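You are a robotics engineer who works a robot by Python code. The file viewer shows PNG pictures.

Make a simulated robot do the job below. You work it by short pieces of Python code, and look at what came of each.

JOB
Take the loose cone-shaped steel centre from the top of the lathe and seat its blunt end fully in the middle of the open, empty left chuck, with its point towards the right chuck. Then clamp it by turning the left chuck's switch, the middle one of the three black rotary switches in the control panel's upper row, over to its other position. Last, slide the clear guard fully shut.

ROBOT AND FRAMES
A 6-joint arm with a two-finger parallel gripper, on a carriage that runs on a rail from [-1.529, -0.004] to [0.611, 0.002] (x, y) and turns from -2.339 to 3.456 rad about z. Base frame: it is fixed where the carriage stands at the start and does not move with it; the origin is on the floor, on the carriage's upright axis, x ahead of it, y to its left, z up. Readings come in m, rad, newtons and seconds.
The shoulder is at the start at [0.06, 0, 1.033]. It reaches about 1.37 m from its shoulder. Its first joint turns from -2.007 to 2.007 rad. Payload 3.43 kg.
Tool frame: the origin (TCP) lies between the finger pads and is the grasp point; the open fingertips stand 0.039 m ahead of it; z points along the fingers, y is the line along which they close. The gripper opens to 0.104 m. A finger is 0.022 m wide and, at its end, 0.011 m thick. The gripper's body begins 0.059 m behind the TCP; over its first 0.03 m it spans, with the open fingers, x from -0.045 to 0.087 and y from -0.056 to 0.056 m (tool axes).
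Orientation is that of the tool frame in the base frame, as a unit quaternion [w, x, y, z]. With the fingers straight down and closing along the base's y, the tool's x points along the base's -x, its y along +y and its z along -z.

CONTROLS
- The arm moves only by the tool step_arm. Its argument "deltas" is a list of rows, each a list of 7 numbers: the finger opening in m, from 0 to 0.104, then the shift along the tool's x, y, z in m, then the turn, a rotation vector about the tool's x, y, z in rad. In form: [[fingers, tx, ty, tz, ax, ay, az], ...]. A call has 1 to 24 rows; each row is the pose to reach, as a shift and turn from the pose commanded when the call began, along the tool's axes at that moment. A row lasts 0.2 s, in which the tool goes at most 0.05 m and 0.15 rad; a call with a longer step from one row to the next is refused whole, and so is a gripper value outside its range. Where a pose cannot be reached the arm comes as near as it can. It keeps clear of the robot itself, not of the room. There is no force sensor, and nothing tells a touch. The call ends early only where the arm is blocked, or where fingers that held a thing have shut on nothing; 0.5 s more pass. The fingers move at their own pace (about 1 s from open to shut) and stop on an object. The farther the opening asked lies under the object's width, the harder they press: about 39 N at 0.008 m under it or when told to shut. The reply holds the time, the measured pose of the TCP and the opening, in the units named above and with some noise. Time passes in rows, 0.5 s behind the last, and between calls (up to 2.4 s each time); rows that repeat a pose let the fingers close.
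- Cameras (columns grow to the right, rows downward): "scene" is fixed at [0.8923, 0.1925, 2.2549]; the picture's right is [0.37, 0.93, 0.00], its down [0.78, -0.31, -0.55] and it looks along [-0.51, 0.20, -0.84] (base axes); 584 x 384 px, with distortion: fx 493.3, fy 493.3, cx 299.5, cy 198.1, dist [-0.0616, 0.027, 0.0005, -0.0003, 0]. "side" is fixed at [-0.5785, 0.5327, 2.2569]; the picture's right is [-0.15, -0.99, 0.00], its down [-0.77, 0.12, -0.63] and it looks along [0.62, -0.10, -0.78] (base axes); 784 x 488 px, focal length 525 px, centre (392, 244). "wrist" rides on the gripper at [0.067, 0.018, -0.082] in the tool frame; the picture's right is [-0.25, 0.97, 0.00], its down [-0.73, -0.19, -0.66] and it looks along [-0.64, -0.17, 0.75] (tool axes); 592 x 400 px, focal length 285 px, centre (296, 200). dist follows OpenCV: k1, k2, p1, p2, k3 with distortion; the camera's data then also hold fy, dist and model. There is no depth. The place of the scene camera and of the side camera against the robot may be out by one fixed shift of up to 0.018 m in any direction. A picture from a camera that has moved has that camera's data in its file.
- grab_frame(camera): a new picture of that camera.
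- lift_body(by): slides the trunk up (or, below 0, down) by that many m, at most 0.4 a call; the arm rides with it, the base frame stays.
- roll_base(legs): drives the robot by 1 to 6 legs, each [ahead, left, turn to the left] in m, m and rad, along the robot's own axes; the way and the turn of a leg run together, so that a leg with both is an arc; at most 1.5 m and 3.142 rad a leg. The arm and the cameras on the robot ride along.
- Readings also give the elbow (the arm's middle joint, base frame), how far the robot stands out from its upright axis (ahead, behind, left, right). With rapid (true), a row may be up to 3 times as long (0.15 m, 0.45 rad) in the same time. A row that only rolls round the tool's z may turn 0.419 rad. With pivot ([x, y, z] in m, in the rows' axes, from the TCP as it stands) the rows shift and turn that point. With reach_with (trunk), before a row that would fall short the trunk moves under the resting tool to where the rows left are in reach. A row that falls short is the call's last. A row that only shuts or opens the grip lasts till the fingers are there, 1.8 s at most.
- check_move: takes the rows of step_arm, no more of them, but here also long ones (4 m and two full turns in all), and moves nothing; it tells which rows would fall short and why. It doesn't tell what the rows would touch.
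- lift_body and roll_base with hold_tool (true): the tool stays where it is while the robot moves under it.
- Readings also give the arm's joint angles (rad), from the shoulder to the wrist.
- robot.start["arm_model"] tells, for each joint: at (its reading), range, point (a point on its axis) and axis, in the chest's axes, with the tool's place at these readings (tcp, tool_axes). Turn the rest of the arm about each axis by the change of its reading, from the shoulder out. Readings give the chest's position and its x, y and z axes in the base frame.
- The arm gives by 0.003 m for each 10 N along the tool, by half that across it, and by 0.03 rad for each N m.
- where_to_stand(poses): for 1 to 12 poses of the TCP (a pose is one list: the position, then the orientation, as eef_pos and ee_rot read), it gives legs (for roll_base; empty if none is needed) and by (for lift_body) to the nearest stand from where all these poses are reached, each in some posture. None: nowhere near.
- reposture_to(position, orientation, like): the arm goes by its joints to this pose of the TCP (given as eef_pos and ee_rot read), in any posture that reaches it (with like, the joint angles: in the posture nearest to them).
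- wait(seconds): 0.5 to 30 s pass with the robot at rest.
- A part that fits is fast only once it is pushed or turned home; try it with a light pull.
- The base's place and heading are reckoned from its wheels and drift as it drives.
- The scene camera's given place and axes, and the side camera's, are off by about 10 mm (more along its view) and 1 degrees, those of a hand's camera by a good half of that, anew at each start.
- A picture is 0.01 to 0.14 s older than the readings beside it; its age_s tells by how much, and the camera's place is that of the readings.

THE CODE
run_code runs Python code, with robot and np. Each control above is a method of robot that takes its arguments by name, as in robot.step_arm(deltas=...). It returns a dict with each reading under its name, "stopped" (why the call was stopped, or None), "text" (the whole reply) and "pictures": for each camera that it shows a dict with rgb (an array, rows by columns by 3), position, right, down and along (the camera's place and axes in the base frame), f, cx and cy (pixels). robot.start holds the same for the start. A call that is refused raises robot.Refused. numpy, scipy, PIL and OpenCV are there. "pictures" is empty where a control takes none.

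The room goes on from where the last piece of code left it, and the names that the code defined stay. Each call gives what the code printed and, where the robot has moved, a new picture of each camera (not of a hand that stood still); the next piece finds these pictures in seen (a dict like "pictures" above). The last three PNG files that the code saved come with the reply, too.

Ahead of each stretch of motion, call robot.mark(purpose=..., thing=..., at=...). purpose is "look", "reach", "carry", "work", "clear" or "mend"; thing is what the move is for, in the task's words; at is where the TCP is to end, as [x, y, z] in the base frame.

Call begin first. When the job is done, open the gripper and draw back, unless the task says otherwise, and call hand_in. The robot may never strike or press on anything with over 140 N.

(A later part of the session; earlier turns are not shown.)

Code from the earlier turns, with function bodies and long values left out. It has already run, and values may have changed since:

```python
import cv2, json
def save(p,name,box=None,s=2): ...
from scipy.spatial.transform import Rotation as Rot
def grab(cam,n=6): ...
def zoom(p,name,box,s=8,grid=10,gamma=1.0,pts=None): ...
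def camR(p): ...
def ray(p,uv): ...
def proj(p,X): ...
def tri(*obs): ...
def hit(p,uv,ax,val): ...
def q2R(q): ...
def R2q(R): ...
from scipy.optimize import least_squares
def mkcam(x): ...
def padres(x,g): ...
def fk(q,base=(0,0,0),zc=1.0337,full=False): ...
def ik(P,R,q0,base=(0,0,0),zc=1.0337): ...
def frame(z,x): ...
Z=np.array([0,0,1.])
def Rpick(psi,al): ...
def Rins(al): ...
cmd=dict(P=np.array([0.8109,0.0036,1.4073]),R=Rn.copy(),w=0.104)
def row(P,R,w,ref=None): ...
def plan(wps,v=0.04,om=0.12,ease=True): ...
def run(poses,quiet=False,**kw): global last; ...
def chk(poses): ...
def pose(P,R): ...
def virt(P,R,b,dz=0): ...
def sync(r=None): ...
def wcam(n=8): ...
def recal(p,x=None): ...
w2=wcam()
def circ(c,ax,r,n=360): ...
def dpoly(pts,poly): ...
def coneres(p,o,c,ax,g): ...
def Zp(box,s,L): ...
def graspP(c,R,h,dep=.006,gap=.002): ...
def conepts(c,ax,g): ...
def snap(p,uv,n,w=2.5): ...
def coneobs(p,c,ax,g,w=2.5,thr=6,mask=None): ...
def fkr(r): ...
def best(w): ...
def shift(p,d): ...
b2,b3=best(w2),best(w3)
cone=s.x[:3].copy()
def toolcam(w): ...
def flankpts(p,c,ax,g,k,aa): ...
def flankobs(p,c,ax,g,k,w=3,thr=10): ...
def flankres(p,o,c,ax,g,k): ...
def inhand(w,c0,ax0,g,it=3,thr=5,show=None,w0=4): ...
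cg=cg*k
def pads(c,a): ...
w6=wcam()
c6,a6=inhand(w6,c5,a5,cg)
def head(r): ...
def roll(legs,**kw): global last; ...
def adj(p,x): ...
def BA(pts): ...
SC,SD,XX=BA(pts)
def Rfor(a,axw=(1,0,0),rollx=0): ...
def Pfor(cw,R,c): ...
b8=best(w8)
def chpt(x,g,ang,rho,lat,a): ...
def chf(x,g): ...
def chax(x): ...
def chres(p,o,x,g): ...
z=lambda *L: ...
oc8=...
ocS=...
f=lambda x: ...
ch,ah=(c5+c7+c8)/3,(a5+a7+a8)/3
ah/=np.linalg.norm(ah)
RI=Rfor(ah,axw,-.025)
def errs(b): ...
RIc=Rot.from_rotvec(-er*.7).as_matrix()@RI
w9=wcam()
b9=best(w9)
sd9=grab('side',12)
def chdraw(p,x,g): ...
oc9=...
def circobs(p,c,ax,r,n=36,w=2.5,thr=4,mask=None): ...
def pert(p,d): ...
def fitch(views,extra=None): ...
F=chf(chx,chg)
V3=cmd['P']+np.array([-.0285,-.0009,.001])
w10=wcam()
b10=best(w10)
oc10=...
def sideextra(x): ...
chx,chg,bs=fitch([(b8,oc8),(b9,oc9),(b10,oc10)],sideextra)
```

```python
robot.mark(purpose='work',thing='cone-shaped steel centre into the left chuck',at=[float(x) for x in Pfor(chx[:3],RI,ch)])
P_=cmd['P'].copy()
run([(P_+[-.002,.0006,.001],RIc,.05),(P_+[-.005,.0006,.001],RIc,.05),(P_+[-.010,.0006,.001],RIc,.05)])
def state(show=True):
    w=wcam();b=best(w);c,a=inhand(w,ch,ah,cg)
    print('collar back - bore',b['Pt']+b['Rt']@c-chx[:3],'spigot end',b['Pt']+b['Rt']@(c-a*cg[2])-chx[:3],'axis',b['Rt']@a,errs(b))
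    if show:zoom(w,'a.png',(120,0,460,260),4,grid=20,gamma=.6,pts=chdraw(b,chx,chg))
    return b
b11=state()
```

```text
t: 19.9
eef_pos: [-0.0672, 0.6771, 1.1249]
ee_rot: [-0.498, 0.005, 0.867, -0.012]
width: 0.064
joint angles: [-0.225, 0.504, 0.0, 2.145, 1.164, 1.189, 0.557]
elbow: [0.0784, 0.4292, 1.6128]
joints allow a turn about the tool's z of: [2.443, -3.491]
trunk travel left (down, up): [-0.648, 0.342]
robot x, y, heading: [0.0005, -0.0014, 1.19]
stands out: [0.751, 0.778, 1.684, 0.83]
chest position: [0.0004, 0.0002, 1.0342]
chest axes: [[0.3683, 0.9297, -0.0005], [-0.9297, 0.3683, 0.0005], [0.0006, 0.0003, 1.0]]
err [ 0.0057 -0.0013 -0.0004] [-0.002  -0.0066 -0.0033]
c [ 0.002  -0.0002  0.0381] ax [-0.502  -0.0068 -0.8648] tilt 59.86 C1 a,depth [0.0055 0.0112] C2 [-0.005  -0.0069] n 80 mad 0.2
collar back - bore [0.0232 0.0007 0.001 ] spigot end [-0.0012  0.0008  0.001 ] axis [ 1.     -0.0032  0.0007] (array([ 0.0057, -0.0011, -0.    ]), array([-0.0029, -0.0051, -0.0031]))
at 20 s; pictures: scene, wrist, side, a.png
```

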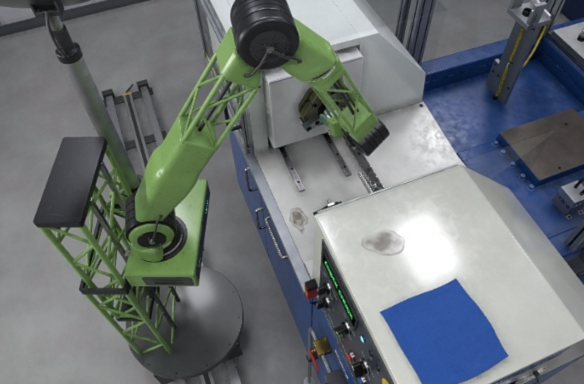

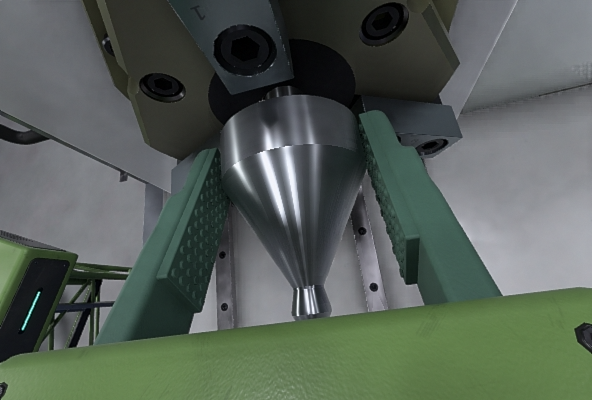

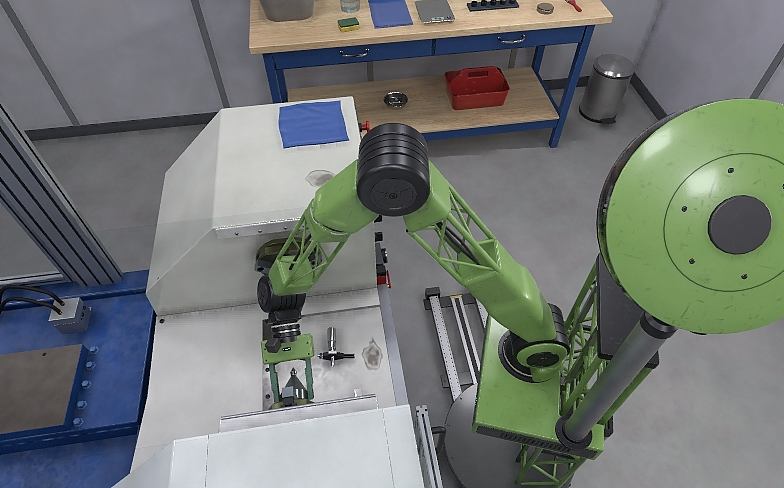

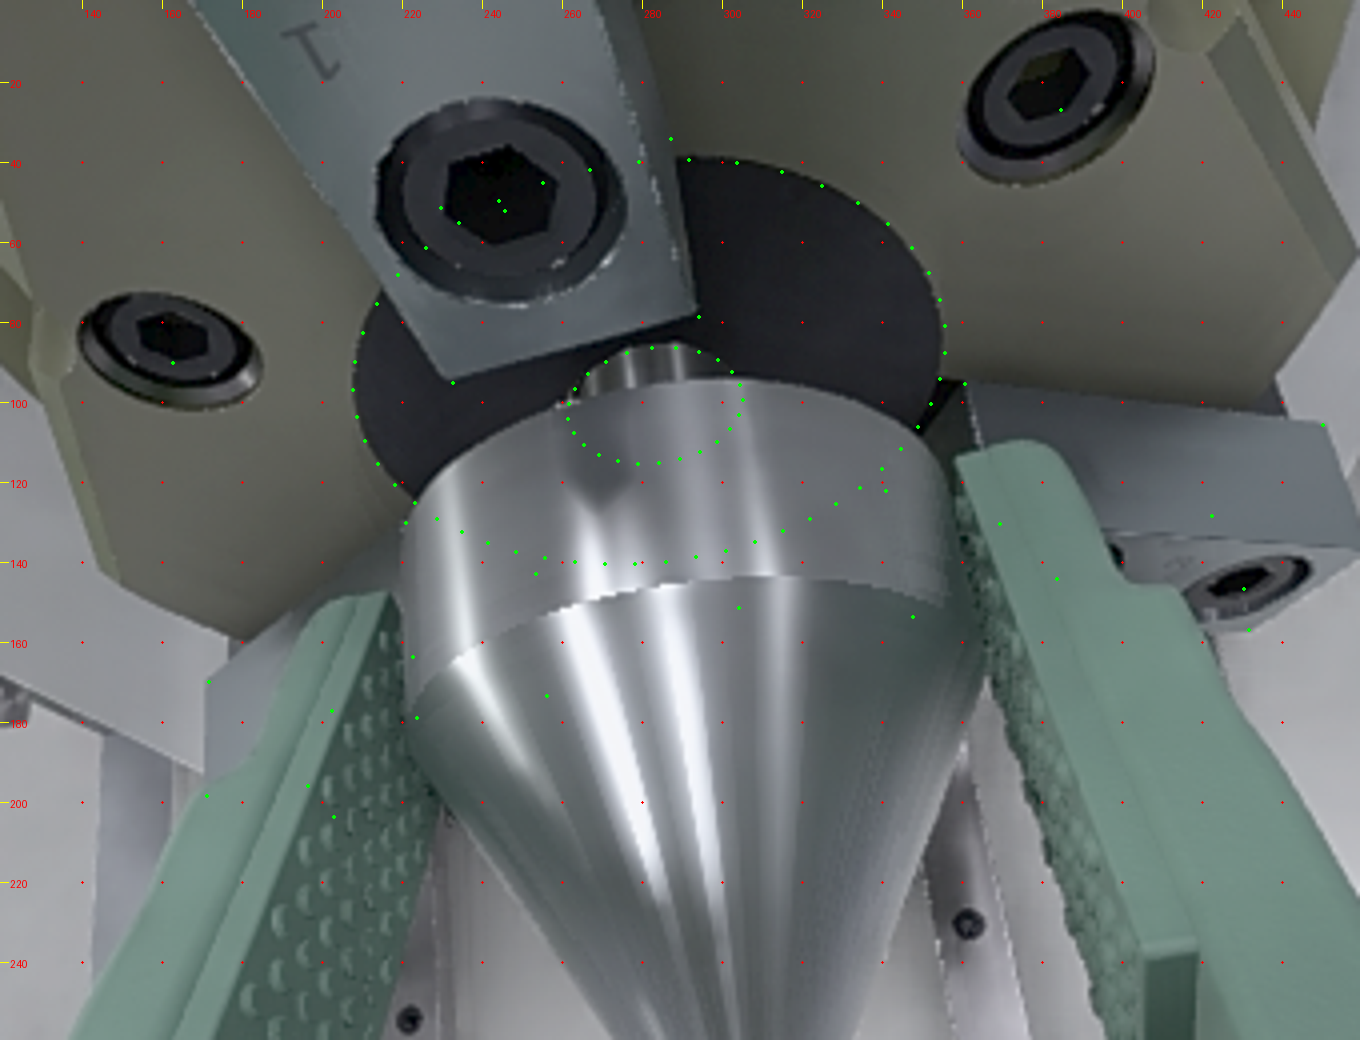

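```python
oc11={k:z(v)[0] for k,v in {'Ti+f':(445,380),'Ti-f':(697,312),'Bi+b':(965,380),'Bo+b':(1324,423),'Bb1':(1244,587),'Tb0':(501,202),
'Fo-b':(206,679),'f150':(170,351),'f30':(1056,97),'Bo-f':(1248,631)}.items()}
oc11['disc']=z((354,390),(363,330),(383,293),(370,450),(412,498),(690,155),(785,169),(860,202),(915,248),(944,330),(940,374))
chx,chg,bs=fitch([(b8,oc8),(b9,oc9),(b10,oc10),(b11,oc11)],sideextra)
zoom(b11,'a.png',(245,65,325,115),14,grid=5,gamma=.5,pts=np.r_[proj(bs[-1],circ(chx[:3],chax(chx),chg[0],24))])
zoom(w9,'b.png',(245,65,325,115),14,grid=5,gamma=.6,pts=proj(toolcam(w9),circ(ch-ah*cg[2],ah,cg[3],24)))
```

```text
[-0.1245  0.6758  1.1069 -0.0227  0.0044  0.004   0.0111  0.0364  0.0378  0.0968  0.0116  0.0217  0.054   0.0855  0.0555  0.001 ] 1.2 [0.0008 0.0003 0.0008 0.0011 0.0018 0.0012]
 d [ 0.     -0.0001  0.0008  0.0004 -0.0007 -0.0005] spigot end - bore [ 0.0663 -0.0015  0.03  ] axis [1.     0.0015 0.0072] [ 1.      0.004  -0.0045]
 d [ 0.0001 -0.0002 -0.0001 -0.0003 -0.0005 -0.0006] spigot end - bore [ 0.0325  0.0007 -0.0012] axis [ 1.      0.0016 -0.0044] [ 1.      0.004  -0.0045]
 d [-0.0003  0.0002 -0.0001  0.0001  0.      0.0004] spigot end - bore [ 0.0043 -0.0006 -0.0009] axis [ 1.      0.0009 -0.0048] [ 1.      0.004  -0.0045]
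 d [ 0.0002  0.0001 -0.0003 -0.0001  0.0005  0.0009] spigot end - bore [-0.0008  0.0006  0.0006] axis [1.     0.0008 0.0005] [ 1.      0.004  -0.0045]
at 20 s; pictures: a.png, b.png
```

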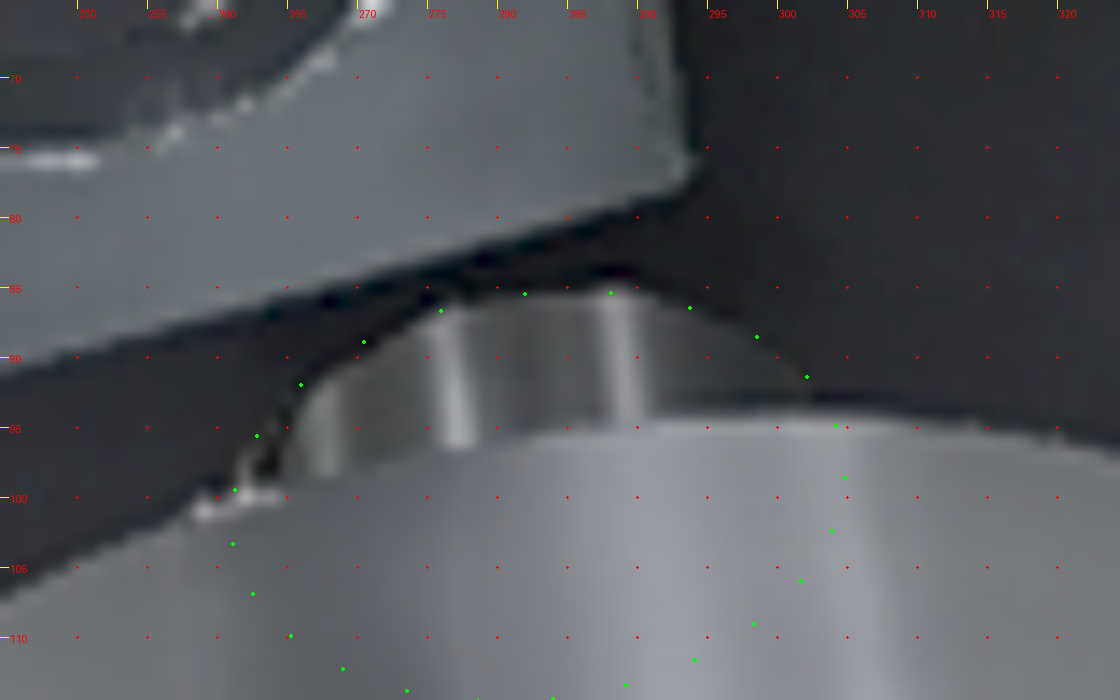

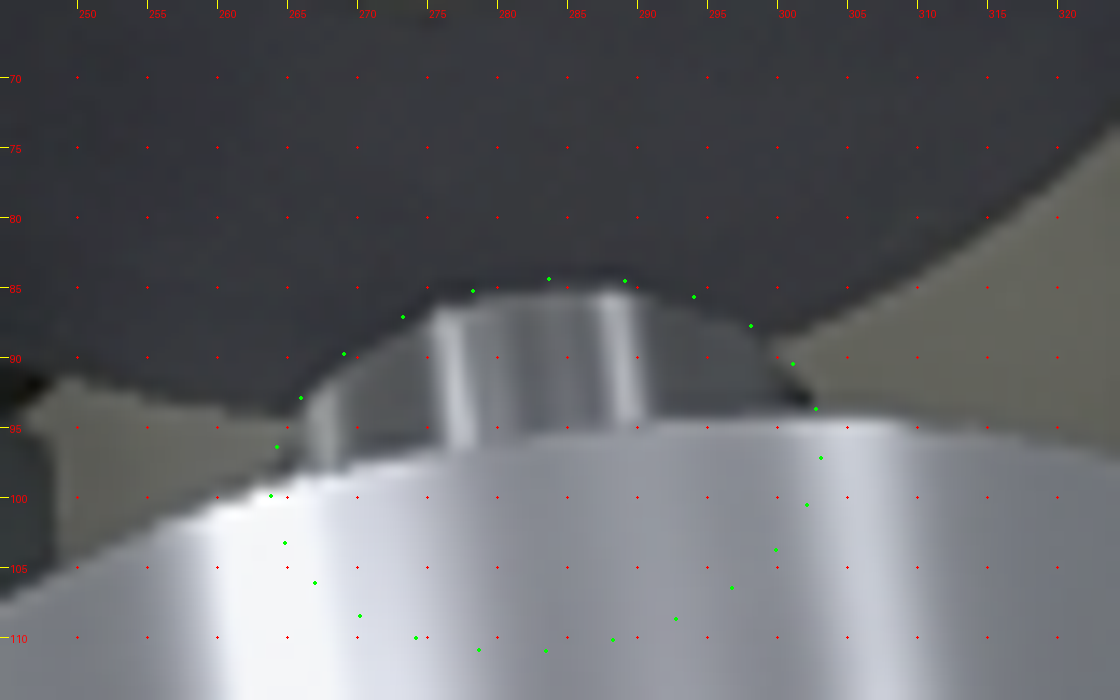

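```python
P_=cmd['P'].copy()
run([(P_+[.0045,-.0001,-.0005],RIc,.05),(P_+[.0045,-.0002,-.0011],RIc,.05),(P_+[.002,-.0002,-.0011],RIc,.05),(P_+[-.001,-.0002,-.0011],RIc,.05)])
b12=state()
```

```text
t: 21.0
eef_pos: [-0.0682, 0.6759, 1.1238]
ee_rot: [-0.5, 0.005, 0.866, -0.012]
width: 0.064
joint angles: [-0.225, 0.504, 0.0, 2.147, 1.166, 1.189, 0.553]
elbow: [0.0771, 0.4268, 1.617]
joints allow a turn about the tool's z of: [2.443, -3.491]
trunk travel left (down, up): [-0.648, 0.342]
robot x, y, heading: [0.0004, -0.0014, 1.19]
stands out: [0.751, 0.777, 1.684, 0.831]
chest position: [0.0004, 0.0002, 1.0342]
chest axes: [[0.3679, 0.9299, -0.0005], [-0.9299, 0.3679, 0.0004], [0.0006, 0.0003, 1.0]]
err [ 0.0057 -0.0023 -0.0004] [-0.002  -0.0022 -0.0034]
c [ 0.002  -0.0002  0.0381] ax [-0.5018 -0.0057 -0.865 ] tilt 59.88 C1 a,depth [0.0055 0.0113] C2 [-0.0051 -0.0069] n 81 mad 0.2
collar back - bore [ 0.0229 -0.0001  0.0002] spigot end [-0.0015 -0.0001  0.0002] axis [ 1.     -0.002  -0.0021] (array([ 0.0062, -0.0017,  0.0002]), array([-0.0024, -0.0021, -0.003 ]))
at 21 s; pictures: scene, wrist, side, a.png
```

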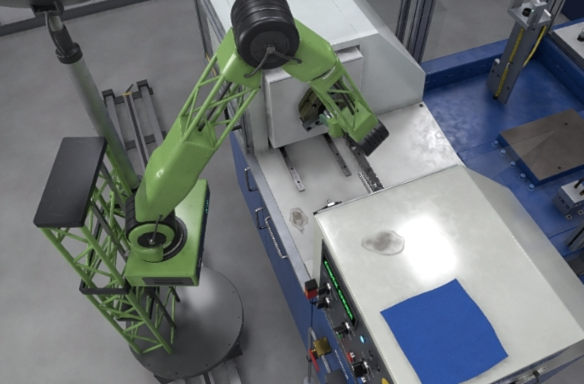

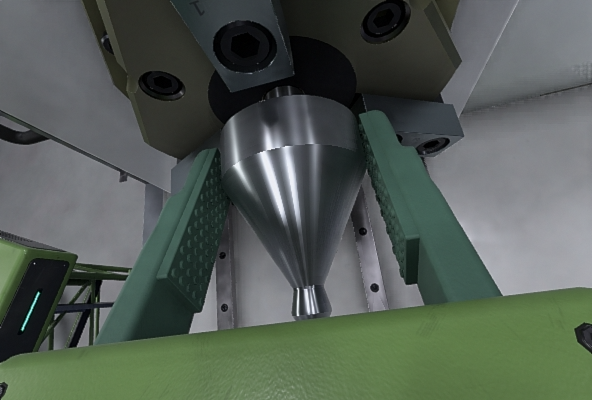

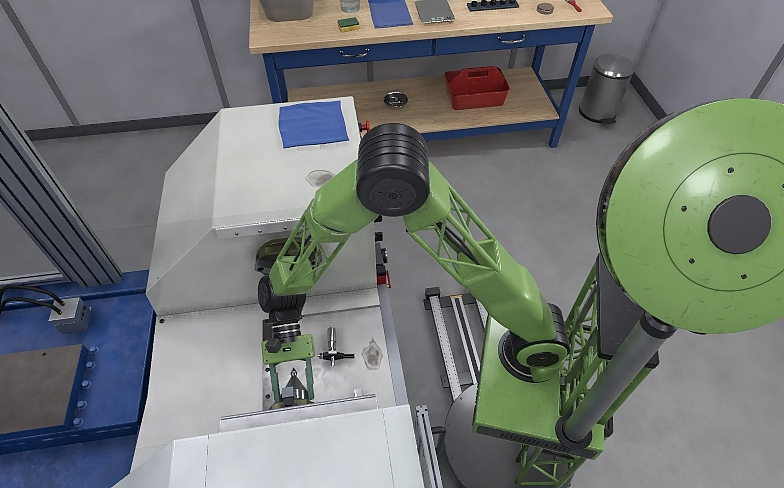

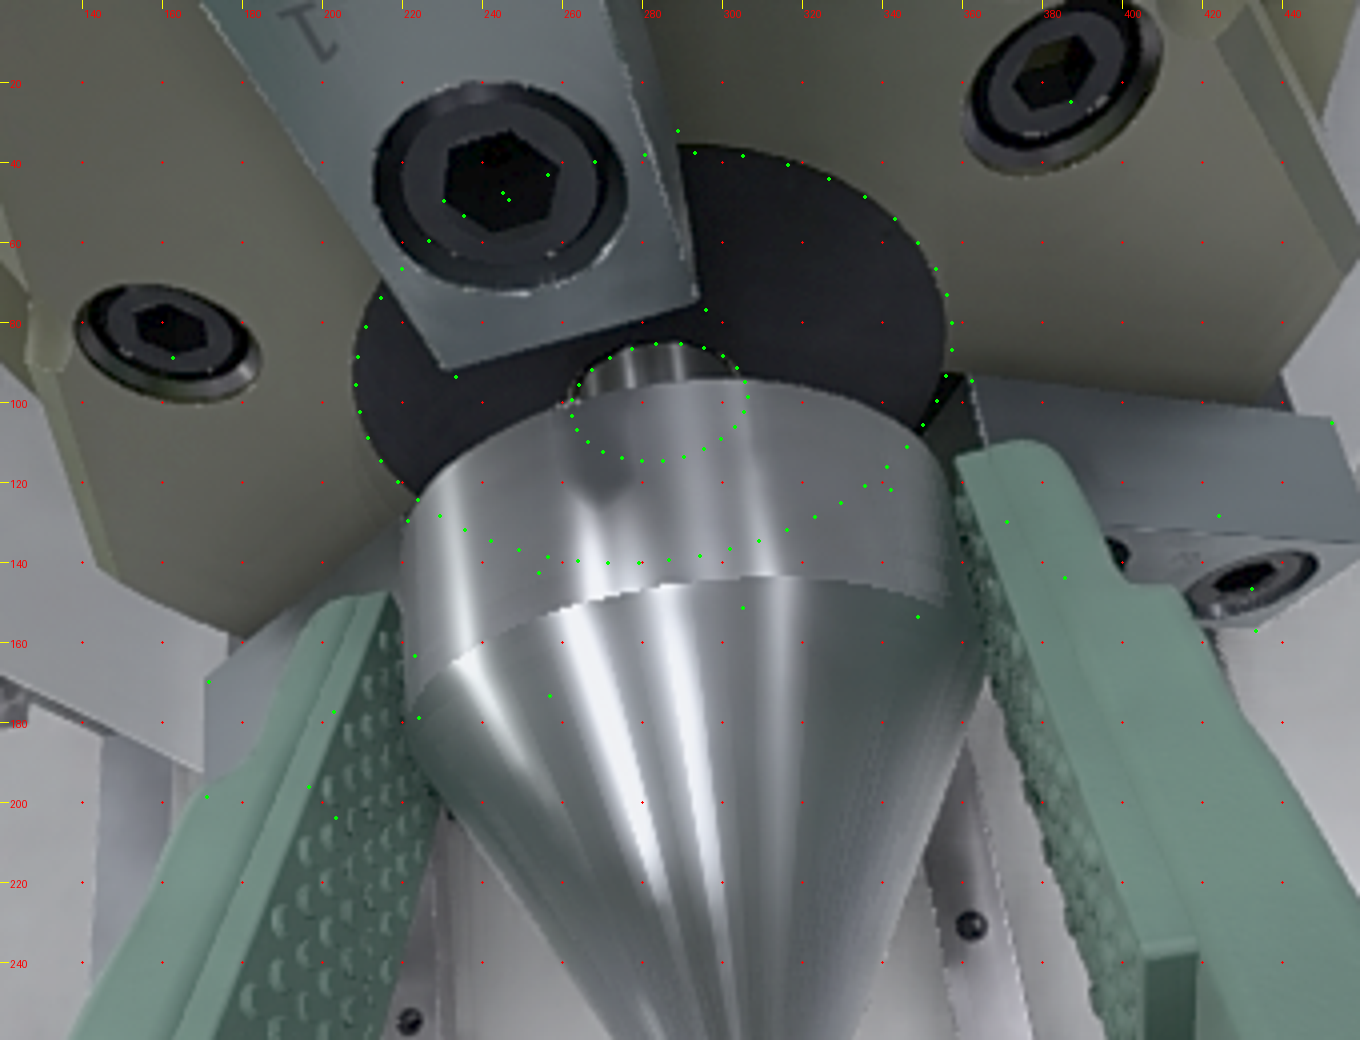

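```python
oc12={k:z(v)[0] for k,v in {'Ti+f':(445,371),'Ti-f':(700,298),'Bi+b':(969,373),'Bo+b':(1329,416),'Bb1':(1251,583),'Tb0':(501,189),
'Fo-b':(205,677),'f150':(168,343),'f30':(1063,85),'Bo-f':(1255,627)}.items()}
oc12['disc']=z((352,385),(362,320),(382,281),(369,445),(414,495),(690,143),(785,157),(862,191),(918,240),(948,322),(944,367))
chx,chg,bs=fitch([(b8,oc8),(b9,oc9),(b10,oc10),(b11,oc11),(b12,oc12)],sideextra)
w=grab('wrist',30);b12['rgb']=w['rgb']
im=np.clip(w['rgb'].astype(float)*3.5,0,255).astype(np.uint8)
zoom(im,'a.png',(252,72,316,108),18,grid=5)
zoom(im,'b.png',(252,72,316,108),18,grid=5,pts=np.r_[proj(bs[-1],circ(chx[:3],chax(chx),chg[0],36))])
sd12=grab('side',12)
F=chf(chx,chg)
zoom(sd12,'c.png',(255,300,330,412),10,grid=5,pts=np.r_[proj(SD,conepts(bs[-1]['Pt']+bs[-1]['Rt']@ch,bs[-1]['Rt']@ah,cg)),proj(SD,[F[k] for k in ('To+f','To-f','To+b','To-b')])])
```

```text
[-0.1247  0.6757  1.1069 -0.0222  0.0037  0.0041  0.0111  0.0364  0.0378  0.0969  0.0116  0.0218  0.054   0.0856  0.0556  0.001 ] 1.21 [0.0007 0.0003 0.0007 0.001  0.0017 0.0011]
 d [-0.     -0.0001  0.001   0.0006 -0.0006 -0.0004] spigot end - bore [ 0.0665 -0.0015  0.0302] axis [1.     0.0016 0.0071] [ 1.      0.0041 -0.0037]
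 d [ 0.     -0.0003  0.     -0.0001 -0.0004 -0.0005] spigot end - bore [ 0.0327  0.0008 -0.0011] axis [ 1.      0.0017 -0.0044] [ 1.      0.0041 -0.0037]
 d [-0.0004  0.0001  0.      0.0003  0.0001  0.0004] spigot end - bore [ 0.0044 -0.0006 -0.0008] axis [ 1.      0.0009 -0.0049] [ 1.      0.0041 -0.0037]
 d [ 0.0001  0.     -0.0002  0.0001  0.0006  0.0009] spigot end - bore [-0.0008  0.0006  0.0007] axis [1.     0.0009 0.0005] [ 1.      0.0041 -0.0037]
 d [ 0.0005  0.0002 -0.0005 -0.001  -0.0001 -0.0002] spigot end - bore [-0.0008  0.0001 -0.0004] axis [ 1.     -0.0001 -0.0019] [ 1.      0.0041 -0.0037]
at 21 s; pictures: a.png, b.png, c.png
```

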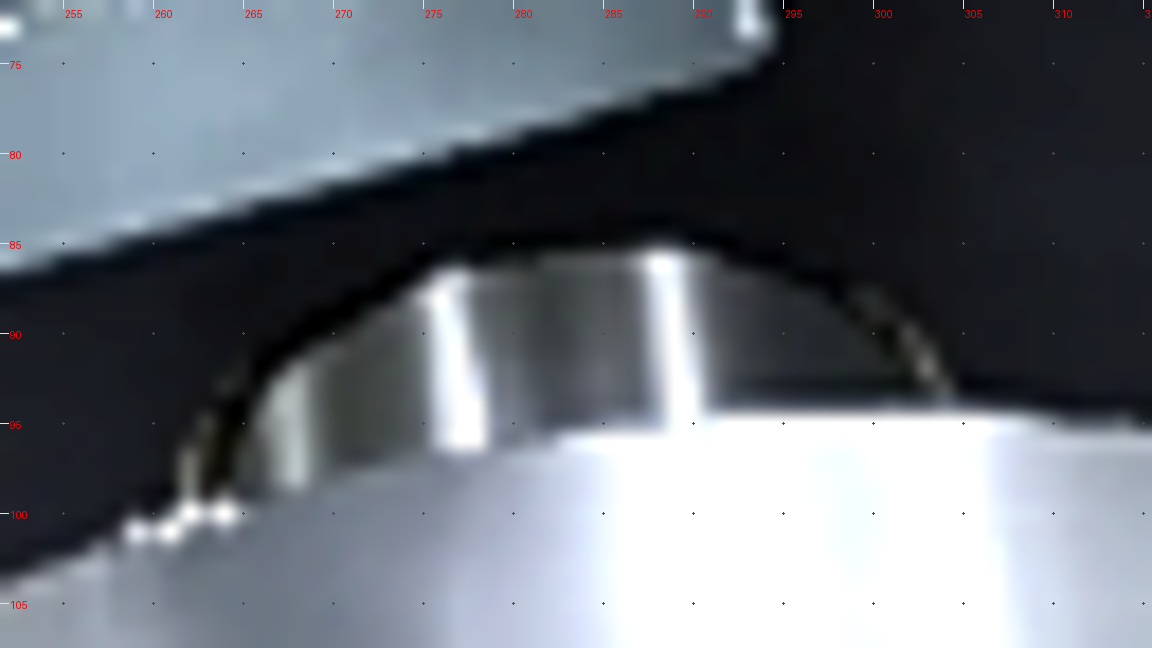

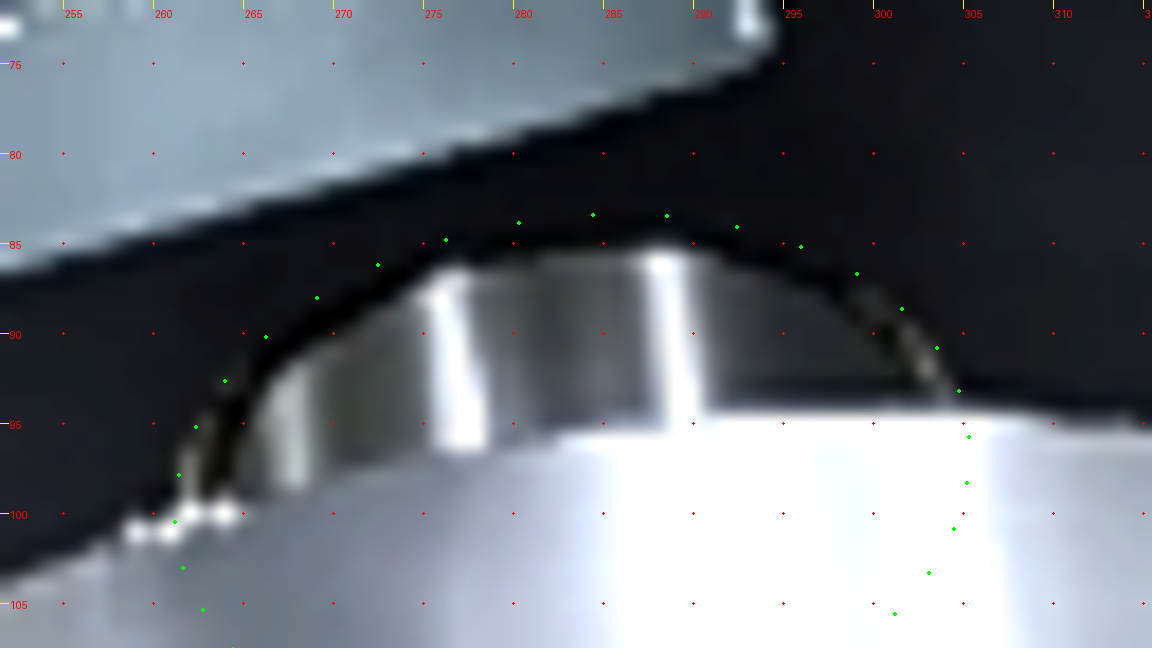

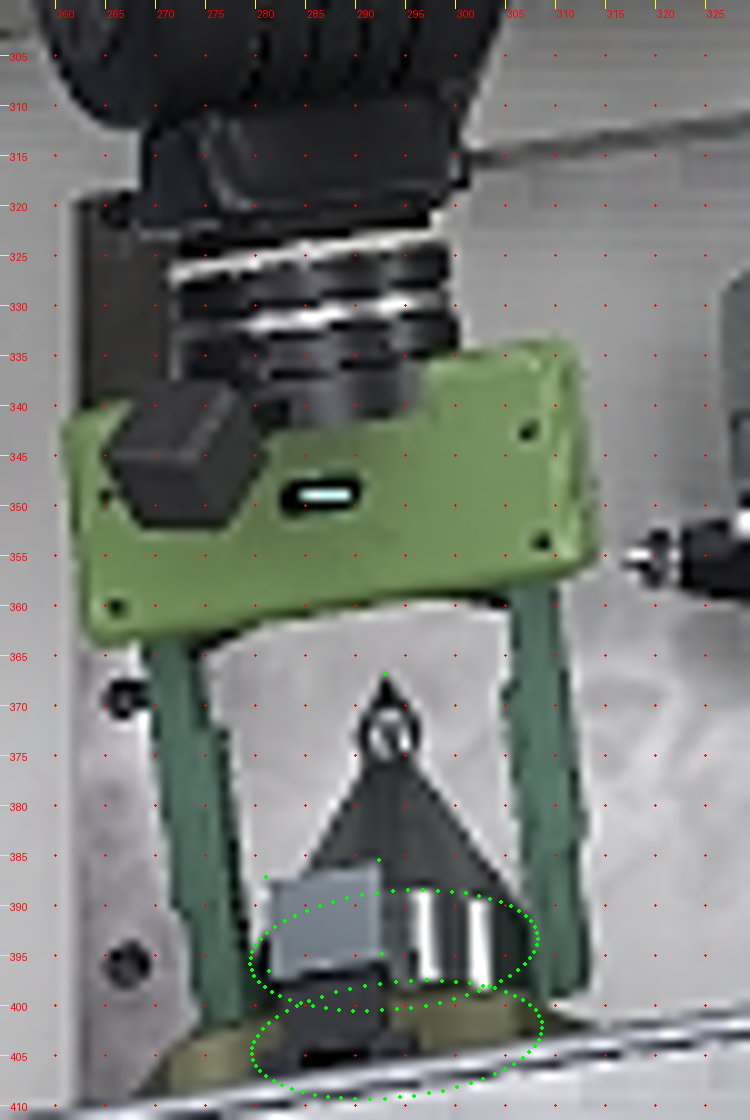

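```python
zoom(w6,'a.png',(252,72,316,108),18,grid=5,pts=proj(toolcam(w6),circ(c6-a6*cg[2],a6,cg[3],24)))
im=np.clip(w9['rgb'].astype(float)*2.5,0,255).astype(np.uint8)
zoom(im,'b.png',(248,22,304,72),18,grid=5,pts=np.r_[proj(bs[1],circ(chx[:3],chax(chx),chg[0],36)),proj(bs[1],circ(chx[:3],chax(chx),.0100,36))])
im=np.clip(w2['rgb'].astype(float)*2.2,0,255).astype(np.uint8)
zoom(im,'c.png',(308,110,354,140),24,grid=5)
for uv in [(264.3,98),(266.3,92),(275.7,86.3),(289.3,85.2),(297.5,88),(302.5,93.5)]:
    d=hit(bs[-1],uv,0,chx[0])-chx[:3];print(d*1000,np.linalg.norm(d)*1000)
```

```text
[ 0.     -8.4612  4.6547] 9.657020918484832
[ 0.     -6.1334  8.2617] 10.289577372834998
[ 0.     -0.7846 10.2002] 10.230372695082522
[0.     5.3769 8.4904] 10.049741619304625
[0.     8.5609 5.2066] 10.01984633727397
[0.     9.967  0.5308] 9.981159912380013
at 21 s; pictures: a.png, b.png, c.png
```

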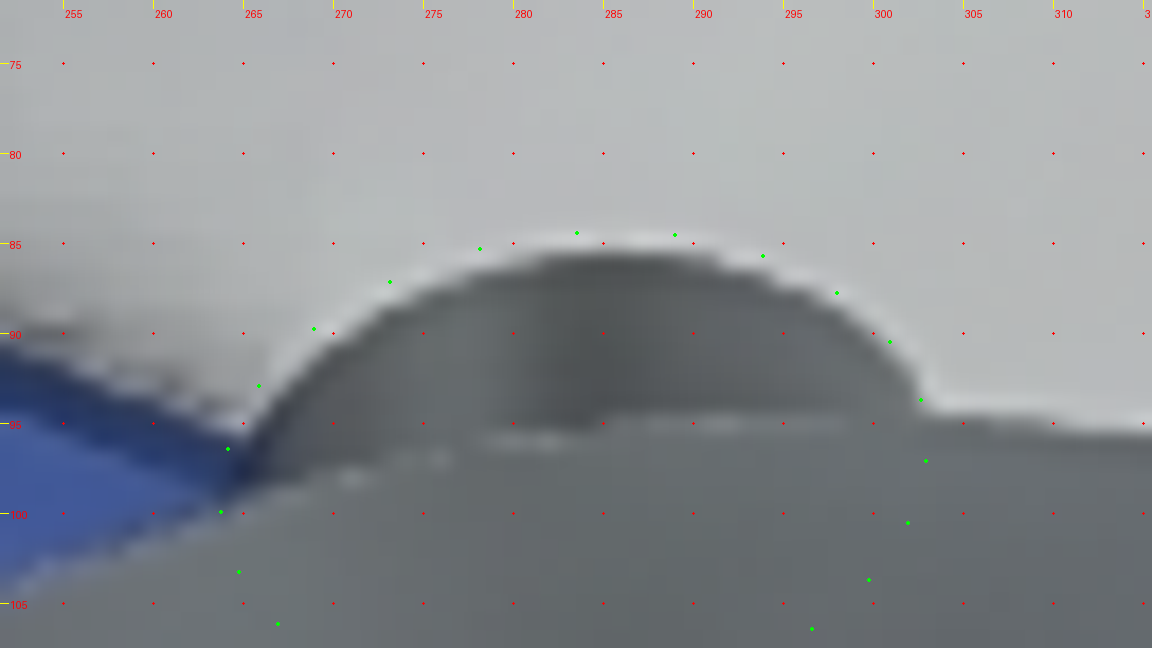

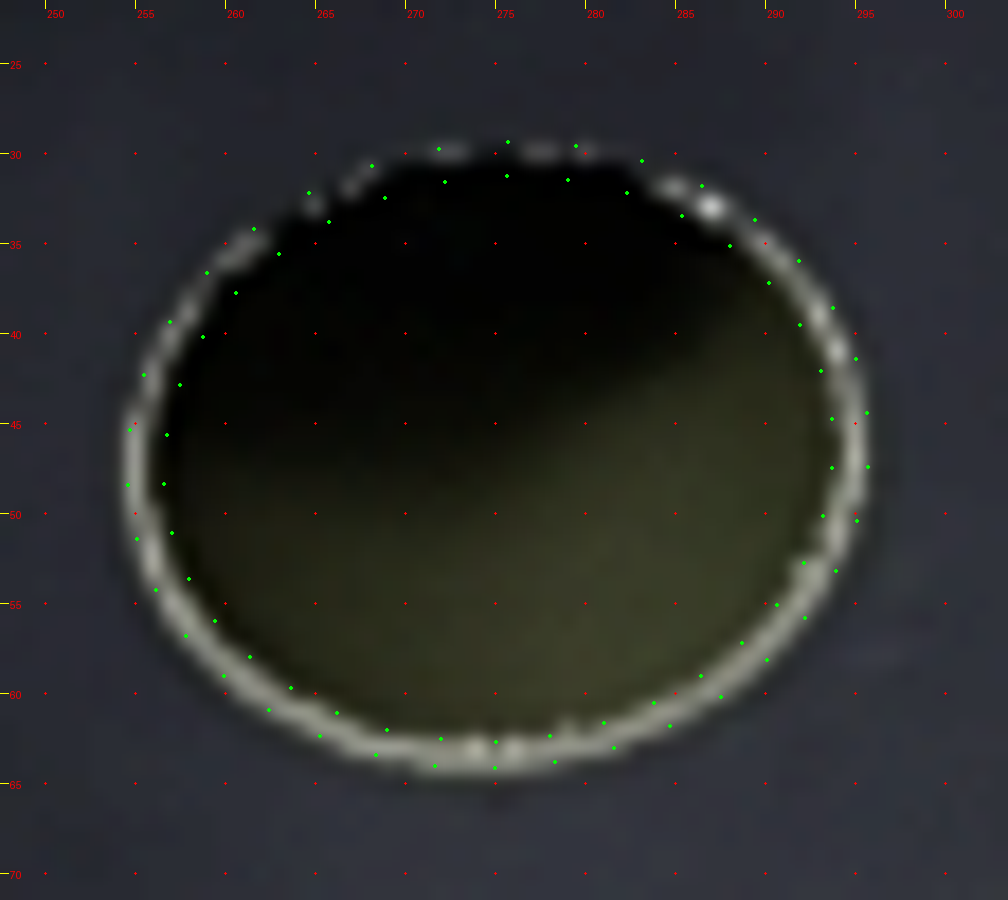

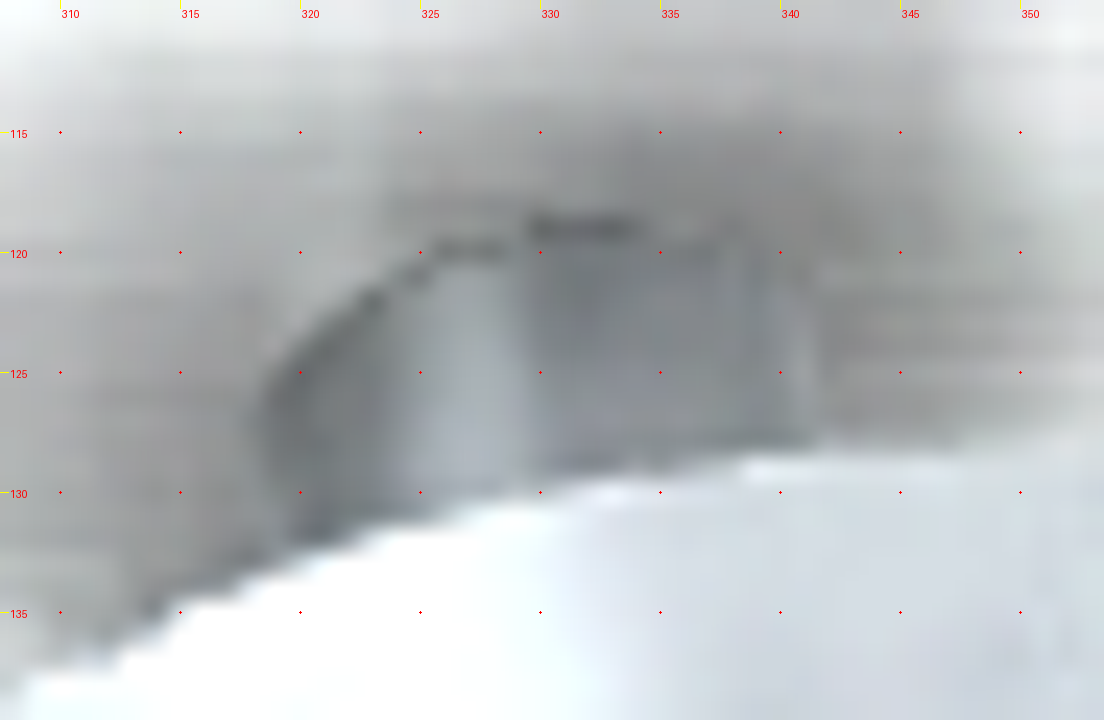

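```python
t6=toolcam(w6)
sp6=circobs(t6,c6-a6*cg[2],a6,cg[3],n=90,w=2.2,thr=12,mask=lambda x:x[1]<93.2+(x[0]<270)*1.5)
D=np.array([hit(bs[-1],uv,0,chx[0])-chx[:3] for uv in sp6])[:,1:]*1000
s=least_squares(lambda x:np.linalg.norm(D-x[:2],axis=1)-x[2],[0,0,10]);print(len(D),s.x,s.fun.std())
for r_ in (9.4,9.7,10): print(r_,least_squares(lambda x:np.linalg.norm(D-x[:2],axis=1)-r_,[0,0]).x)
# radius from the side silhouettes in the first close view
k=.0319/.0316;c2w=b2['position']+(cone-np.array([-0.0008,0.0004,0.0008])-b2['position'])*k
for uv in [(318.2,129),(341.6,125)]:
    o,d=ray(b2,uv);n=np.cross(d,Z);n/=np.linalg.norm(n);print((c2w-o)@n)
sp12=circobs(b12,bs[-1]['Pt']+bs[-1]['Rt']@(ch-ah*.024),bs[-1]['Rt']@ah,.0097,n=60,w=1.5,thr=5,mask=lambda x:x[1]<93) 
g=lambda w:w['rgb'].astype(np.float32).mean(2)
print(g(w6)[82:89,284:289].mean(1),g(b12)[82:89,284:289].mean(1),g(b11)[82:89,284:289].mean(1),g(w10)[82:89,284:289].mean(1))
```

```text
35 [ 0.2277 -0.2869  9.8316] 0.05085072141489646
9.4 [0.3723 0.2134]
9.7 [ 0.2717 -0.1348]
10 [ 0.1715 -0.481 ]
-0.009707188748552578
0.010245104851749226
[185.5333 185.4    189.     194.2667  91.      82.7333  86.9333] [ 3.8     3.8667  2.4     8.8    38.4    34.2    33.0667] [ 2.4667  3.2     1.6     7.9333 43.2    38.3333 36.2667] [ 1.6     1.2667  0.     18.8    58.8667 52.0667 49.4   ]
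at 21 s; pictures: none, as the robot has not moved
```

```python
P_=cmd['P'].copy()
run([(P_+[.004,-.0001,.0002],RIc,.05),(P_+[.0035,-.0002,.0005],RIc,.05),(P_+[.0015,-.0002,.0005],RIc,.05)])
b13=state(False)
def track(ref,oref,b):
    g0_=cv2.cvtColor(ref['rgb'],cv2.COLOR_RGB2GRAY);g1=cv2.cvtColor(b['rgb'],cv2.COLOR_RGB2GRAY);o={}
    F=chf(chx,chg)
    for k,uv in oref.items():
        if k in('hole','disc'):continue
        gs=np.array(uv)+proj(b,F[k])[0]-proj(ref,F[k])[0]
        p1,st,er=cv2.calcOpticalFlowPyrLK(g0_,g1,np.float32([[uv]]),np.float32([[gs]]),winSize=(17,17) if not k.startswith(('f','Tb')) else (41,41),maxLevel=1,flags=cv2.OPTFLOW_USE_INITIAL_FLOW)
        if st[0,0]:o[k]=tuple(p1[0,0].astype(float))
    return o
def locate(b,o):
    s=least_squares(lambda d:np.r_[chres(pert(b,d),o,chx,chg)/.4,d[:3]/.0007,d[3:]/.0012],np.zeros(6),x_scale=.001,loss='soft_l1');q=pert(b,s.x)
    print('spigot end',1000*(q['Pt']+q['Rt']@(ch-ah*.0236)-chx[:3]),s.fun.std().round(2));return q
_=locate(b12,{k:v for k,v in oc12.items() if k!='disc'});oc13=track(b12,oc12,b13);q13=locate(b13,oc13)
print({k:(np.array(v)-oc12[k]).round(1) for k,v in oc13.items()})
zoom(np.clip(b13['rgb'].astype(float)*3.5,0,255).astype(np.uint8),'a.png',(252,72,316,108),18,grid=5)
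```

```text
t: 21.8
eef_pos: [-0.0684, 0.6758, 1.124]
ee_rot: [-0.498, 0.006, 0.867, -0.012]
width: 0.064
joint angles: [-0.225, 0.503, 0.0, 2.149, 1.168, 1.185, 0.555]
elbow: [0.0803, 0.4245, 1.6173]
joints allow a turn about the tool's z of: [2.443, -3.491]
trunk travel left (down, up): [-0.648, 0.342]
robot x, y, heading: [0.0003, -0.0014, 1.19]
stands out: [0.75, 0.776, 1.684, 0.831]
chest position: [0.0001, 0.0003, 1.0342]
chest axes: [[0.3675, 0.93, -0.0005], [-0.93, 0.3675, 0.0003], [0.0005, 0.0004, 1.0]]
err [ 0.004  -0.0022 -0.0007] [-0.003  -0.0066 -0.005 ]
c [ 0.002  -0.0002  0.0381] ax [-0.5019 -0.0056 -0.8649] tilt 59.87 C1 a,depth [0.0055 0.0113] C2 [-0.0051 -0.0069] n 80 mad 0.19
collar back - bore [0.0231 0.0003 0.0001] spigot end [-0.0013  0.0004  0.0001] axis [ 1.     -0.0052  0.0012] (array([ 0.0047, -0.0013, -0.0003]), array([-0.003 , -0.0055, -0.0062]))
spigot end [-0.0415  0.0667 -0.5176] 1.37
spigot end [ 0.0897  0.1435 -0.3477] 1.47
{'Ti+f': array([0. , 0.3]), 'Ti-f': array([0.8, 0.3]), 'Bi+b': array([-0.1, -0.2]), 'Bo+b': array([-0.2, -0.4]), 'Bb1': array([-0.9, -0.3]), 'Tb0': array([0.2, 0.6]), 'Fo-b': array([0.1, 0.1]), 'f150': array([0. , 0.4]), 'f30': array([-0.1, -0.1]), 'Bo-f': array([-0.6, -0.5])}
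at 22 s; pictures: scene, wrist, side, a.png
```

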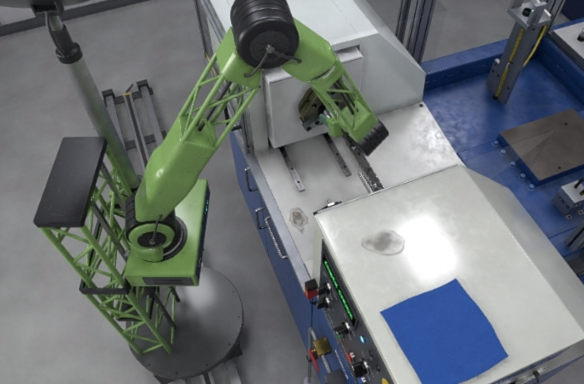

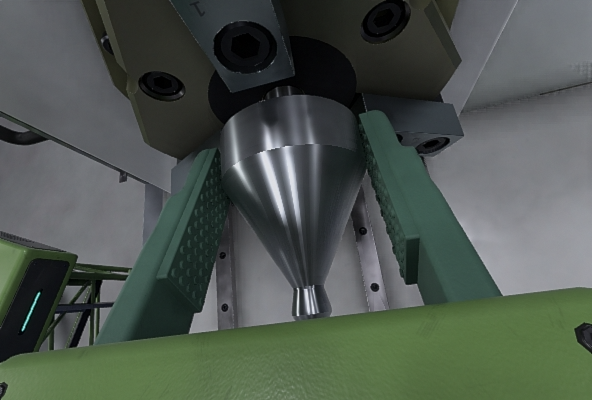

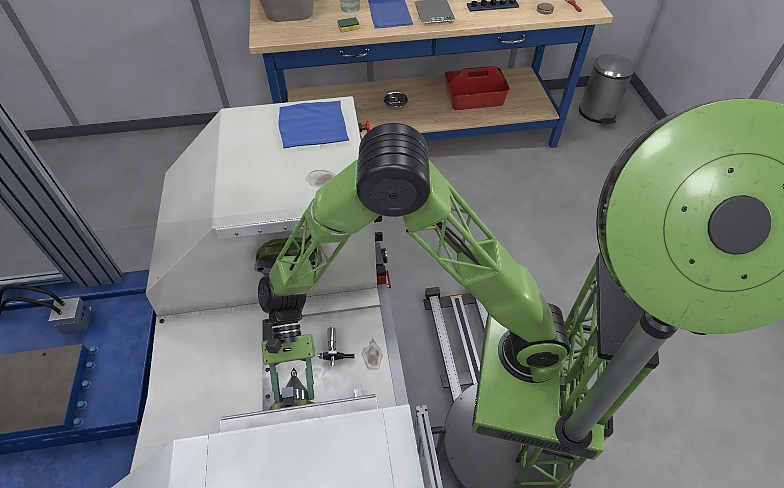

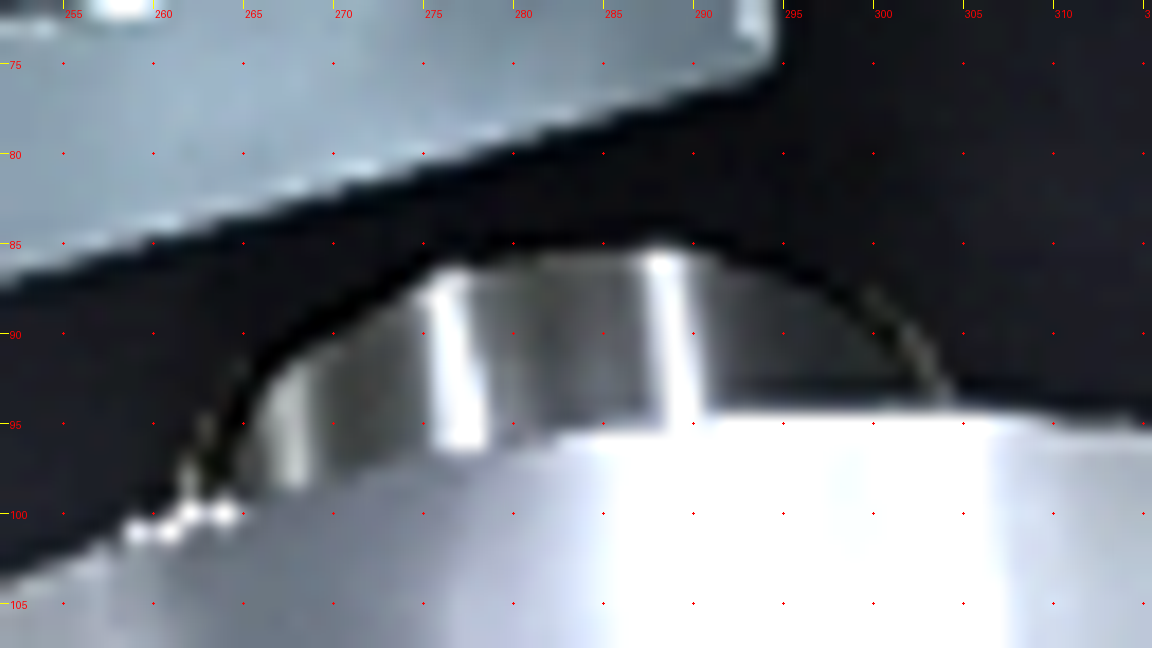

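```python
P_=cmd['P'].copy()
run([(P_+[.0015,-.0004,.0005],RIc,.05),(P_+[.0015,-.0008,.0011],RIc,.05)])
b14=state(False)
oc14=track(b12,oc12,b14);q14=locate(b14,oc14)
print({k:(np.array(v)-oc12[k]).round(1) for k,v in oc14.items()})
zoom(np.clip(b14['rgb'].astype(float)*3.5,0,255).astype(np.uint8),'a.png',(252,72,316,108),18,grid=5)
```

```text
t: 22.4
eef_pos: [-0.0685, 0.6755, 1.1242]
ee_rot: [-0.497, 0.007, 0.868, -0.012]
width: 0.064
joint angles: [-0.223, 0.503, 0.0, 2.15, 1.168, 1.185, 0.555]
elbow: [0.0787, 0.4215, 1.6162]
joints allow a turn about the tool's z of: [2.443, -3.491]
trunk travel left (down, up): [-0.648, 0.342]
robot x, y, heading: [0.0002, -0.0014, 1.192]
stands out: [0.75, 0.776, 1.685, 0.831]
chest position: [-0.0001, 0.0006, 1.0341]
chest axes: [[0.3672, 0.9302, -0.0007], [-0.9302, 0.3672, 0.0], [0.0003, 0.0007, 1.0]]
err [ 0.0024 -0.0017 -0.0016] [-0.0039 -0.0094 -0.0067]
c [ 0.002  -0.0002  0.0381] ax [-0.5027 -0.0065 -0.8645] tilt 59.82 C1 a,depth [0.0055 0.0112] C2 [-0.0051 -0.0069] n 80 mad 0.2
collar back - bore [0.0234 0.0002 0.    ] spigot end [-0.001   0.0004 -0.    ] axis [ 1.     -0.0077  0.0012] (array([ 0.0035, -0.0006, -0.0014]), array([-0.0038, -0.0063, -0.0079]))
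spigot end [-0.1456 -0.1907 -0.4776] 1.4
{'Ti+f': array([1.1, 0.4]), 'Ti-f': array([1.1, 0.4]), 'Bi+b': array([ 0.7, -0.2]), 'Bo+b': array([ 0.1, -0.8]), 'Bb1': array([ 0.7, -0.9]), 'Tb0': array([1.2, 0.8]), 'Fo-b': array([0.4, 0.6]), 'f150': array([0.7, 0.6]), 'f30': array([ 0.5, -0.2]), 'Bo-f': array([ 0.5, -0.8])}
at 22 s; pictures: scene, wrist, side, a.png
```

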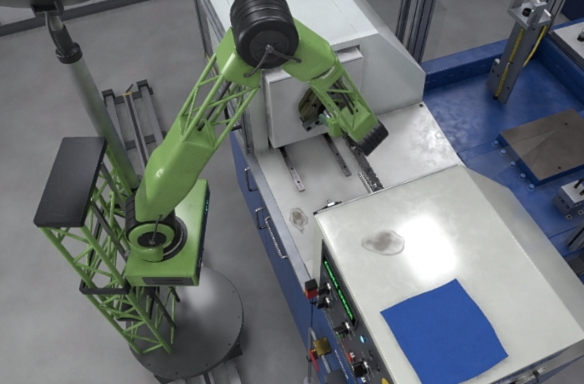

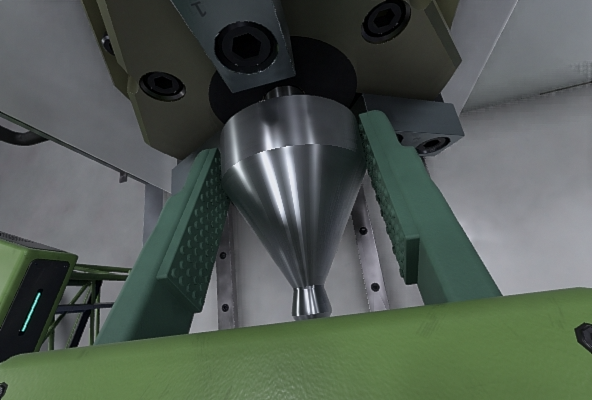

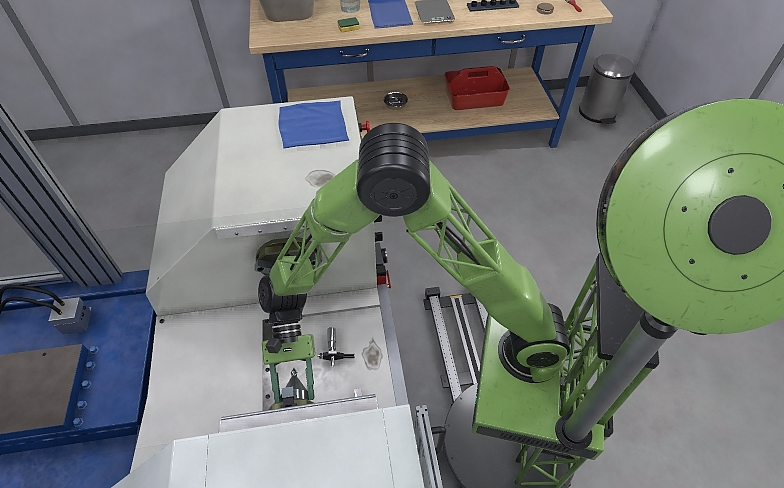

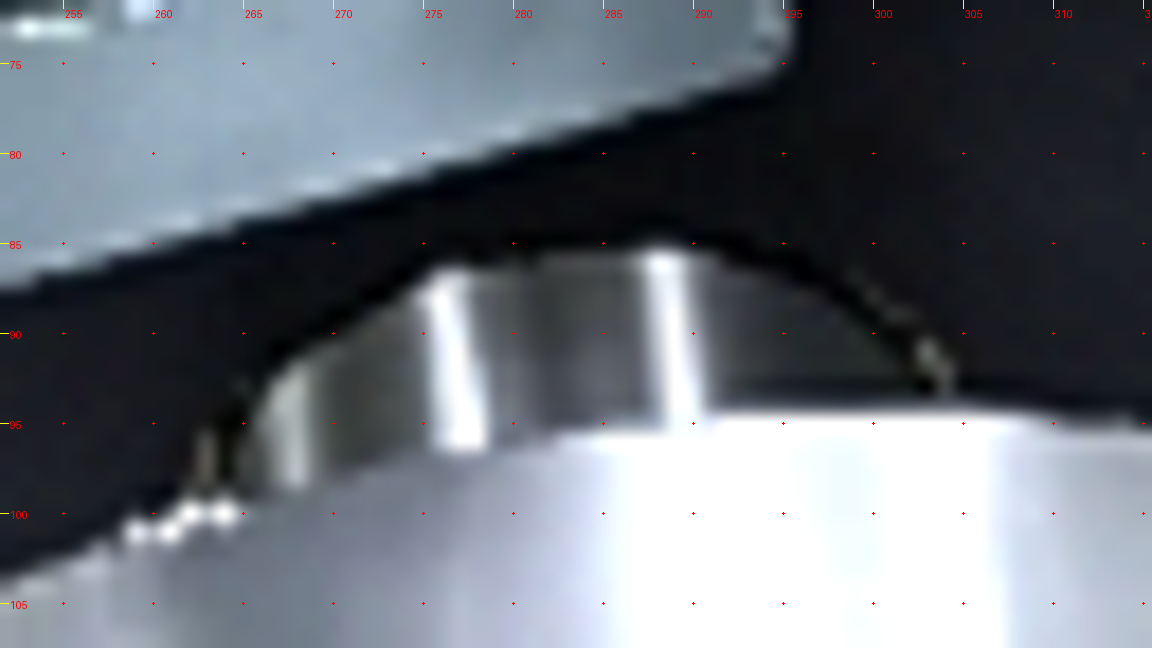

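```python
P_=cmd['P'].copy()
run([(P_+[-.003,.0002,.0002],RIc,.05),(P_+[-.0065,.0003,.0002],RIc,.05)])
b15=state(True)
oc15=track(b12,oc12,b15);q15=locate(b15,oc15)
print({k:(np.array(v)-oc12[k]).round(1) for k,v in oc15.items()})
zoom(np.clip(b15['rgb'].astype(float)*3.5,0,255).astype(np.uint8),'b.png',(252,72,316,108),18,grid=5)
```

```text
t: 23.2
eef_pos: [-0.0693, 0.6765, 1.1234]
ee_rot: [-0.493, 0.008, 0.87, -0.012]
width: 0.064
joint angles: [-0.23, 0.497, 0.0, 2.149, 1.164, 1.173, 0.564]
elbow: [0.0791, 0.4205, 1.6178]
joints allow a turn about the tool's z of: [2.443, -3.491]
trunk travel left (down, up): [-0.648, 0.342]
robot x, y, heading: [0.0005, -0.0014, 1.19]
stands out: [0.748, 0.777, 1.684, 0.83]
chest position: [0.0006, 0.0005, 1.0341]
chest axes: [[0.368, 0.9298, -0.0008], [-0.9298, 0.368, 0.0005], [0.0008, 0.0006, 1.0]]
err [ 0.0081 -0.001  -0.0026] [-0.0049 -0.0183 -0.0084]
c [ 0.002  -0.0002  0.0381] ax [-0.5017 -0.0059 -0.865 ] tilt 59.88 C1 a,depth [0.0055 0.0112] C2 [-0.0051 -0.0069] n 81 mad 0.2
collar back - bore [ 0.0218  0.0004 -0.0001] spigot end [-0.0025  0.0006 -0.0005] axis [ 0.9999 -0.0075  0.0137] (array([ 0.0082, -0.0007, -0.0014]), array([-0.0032, -0.0178, -0.0083]))
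spigot end [ 0.024  -0.2043 -0.4621] 1.49
{'Ti+f': array([1.8, 1.9]), 'Ti-f': array([1.9, 1.6]), 'Bi+b': array([ 0.4, -0.9]), 'Bo+b': array([-0.2, -1.7]), 'Bb1': array([ 0.1, -1.7]), 'Tb0': array([1.7, 2.7]), 'Fo-b': array([ 0.6, -0.2]), 'f150': array([0.7, 1.1]), 'f30': array([0.5, 0.1]), 'Bo-f': array([-0.2, -1.8])}
at 23 s; pictures: scene, wrist, side, a.png, b.png
```

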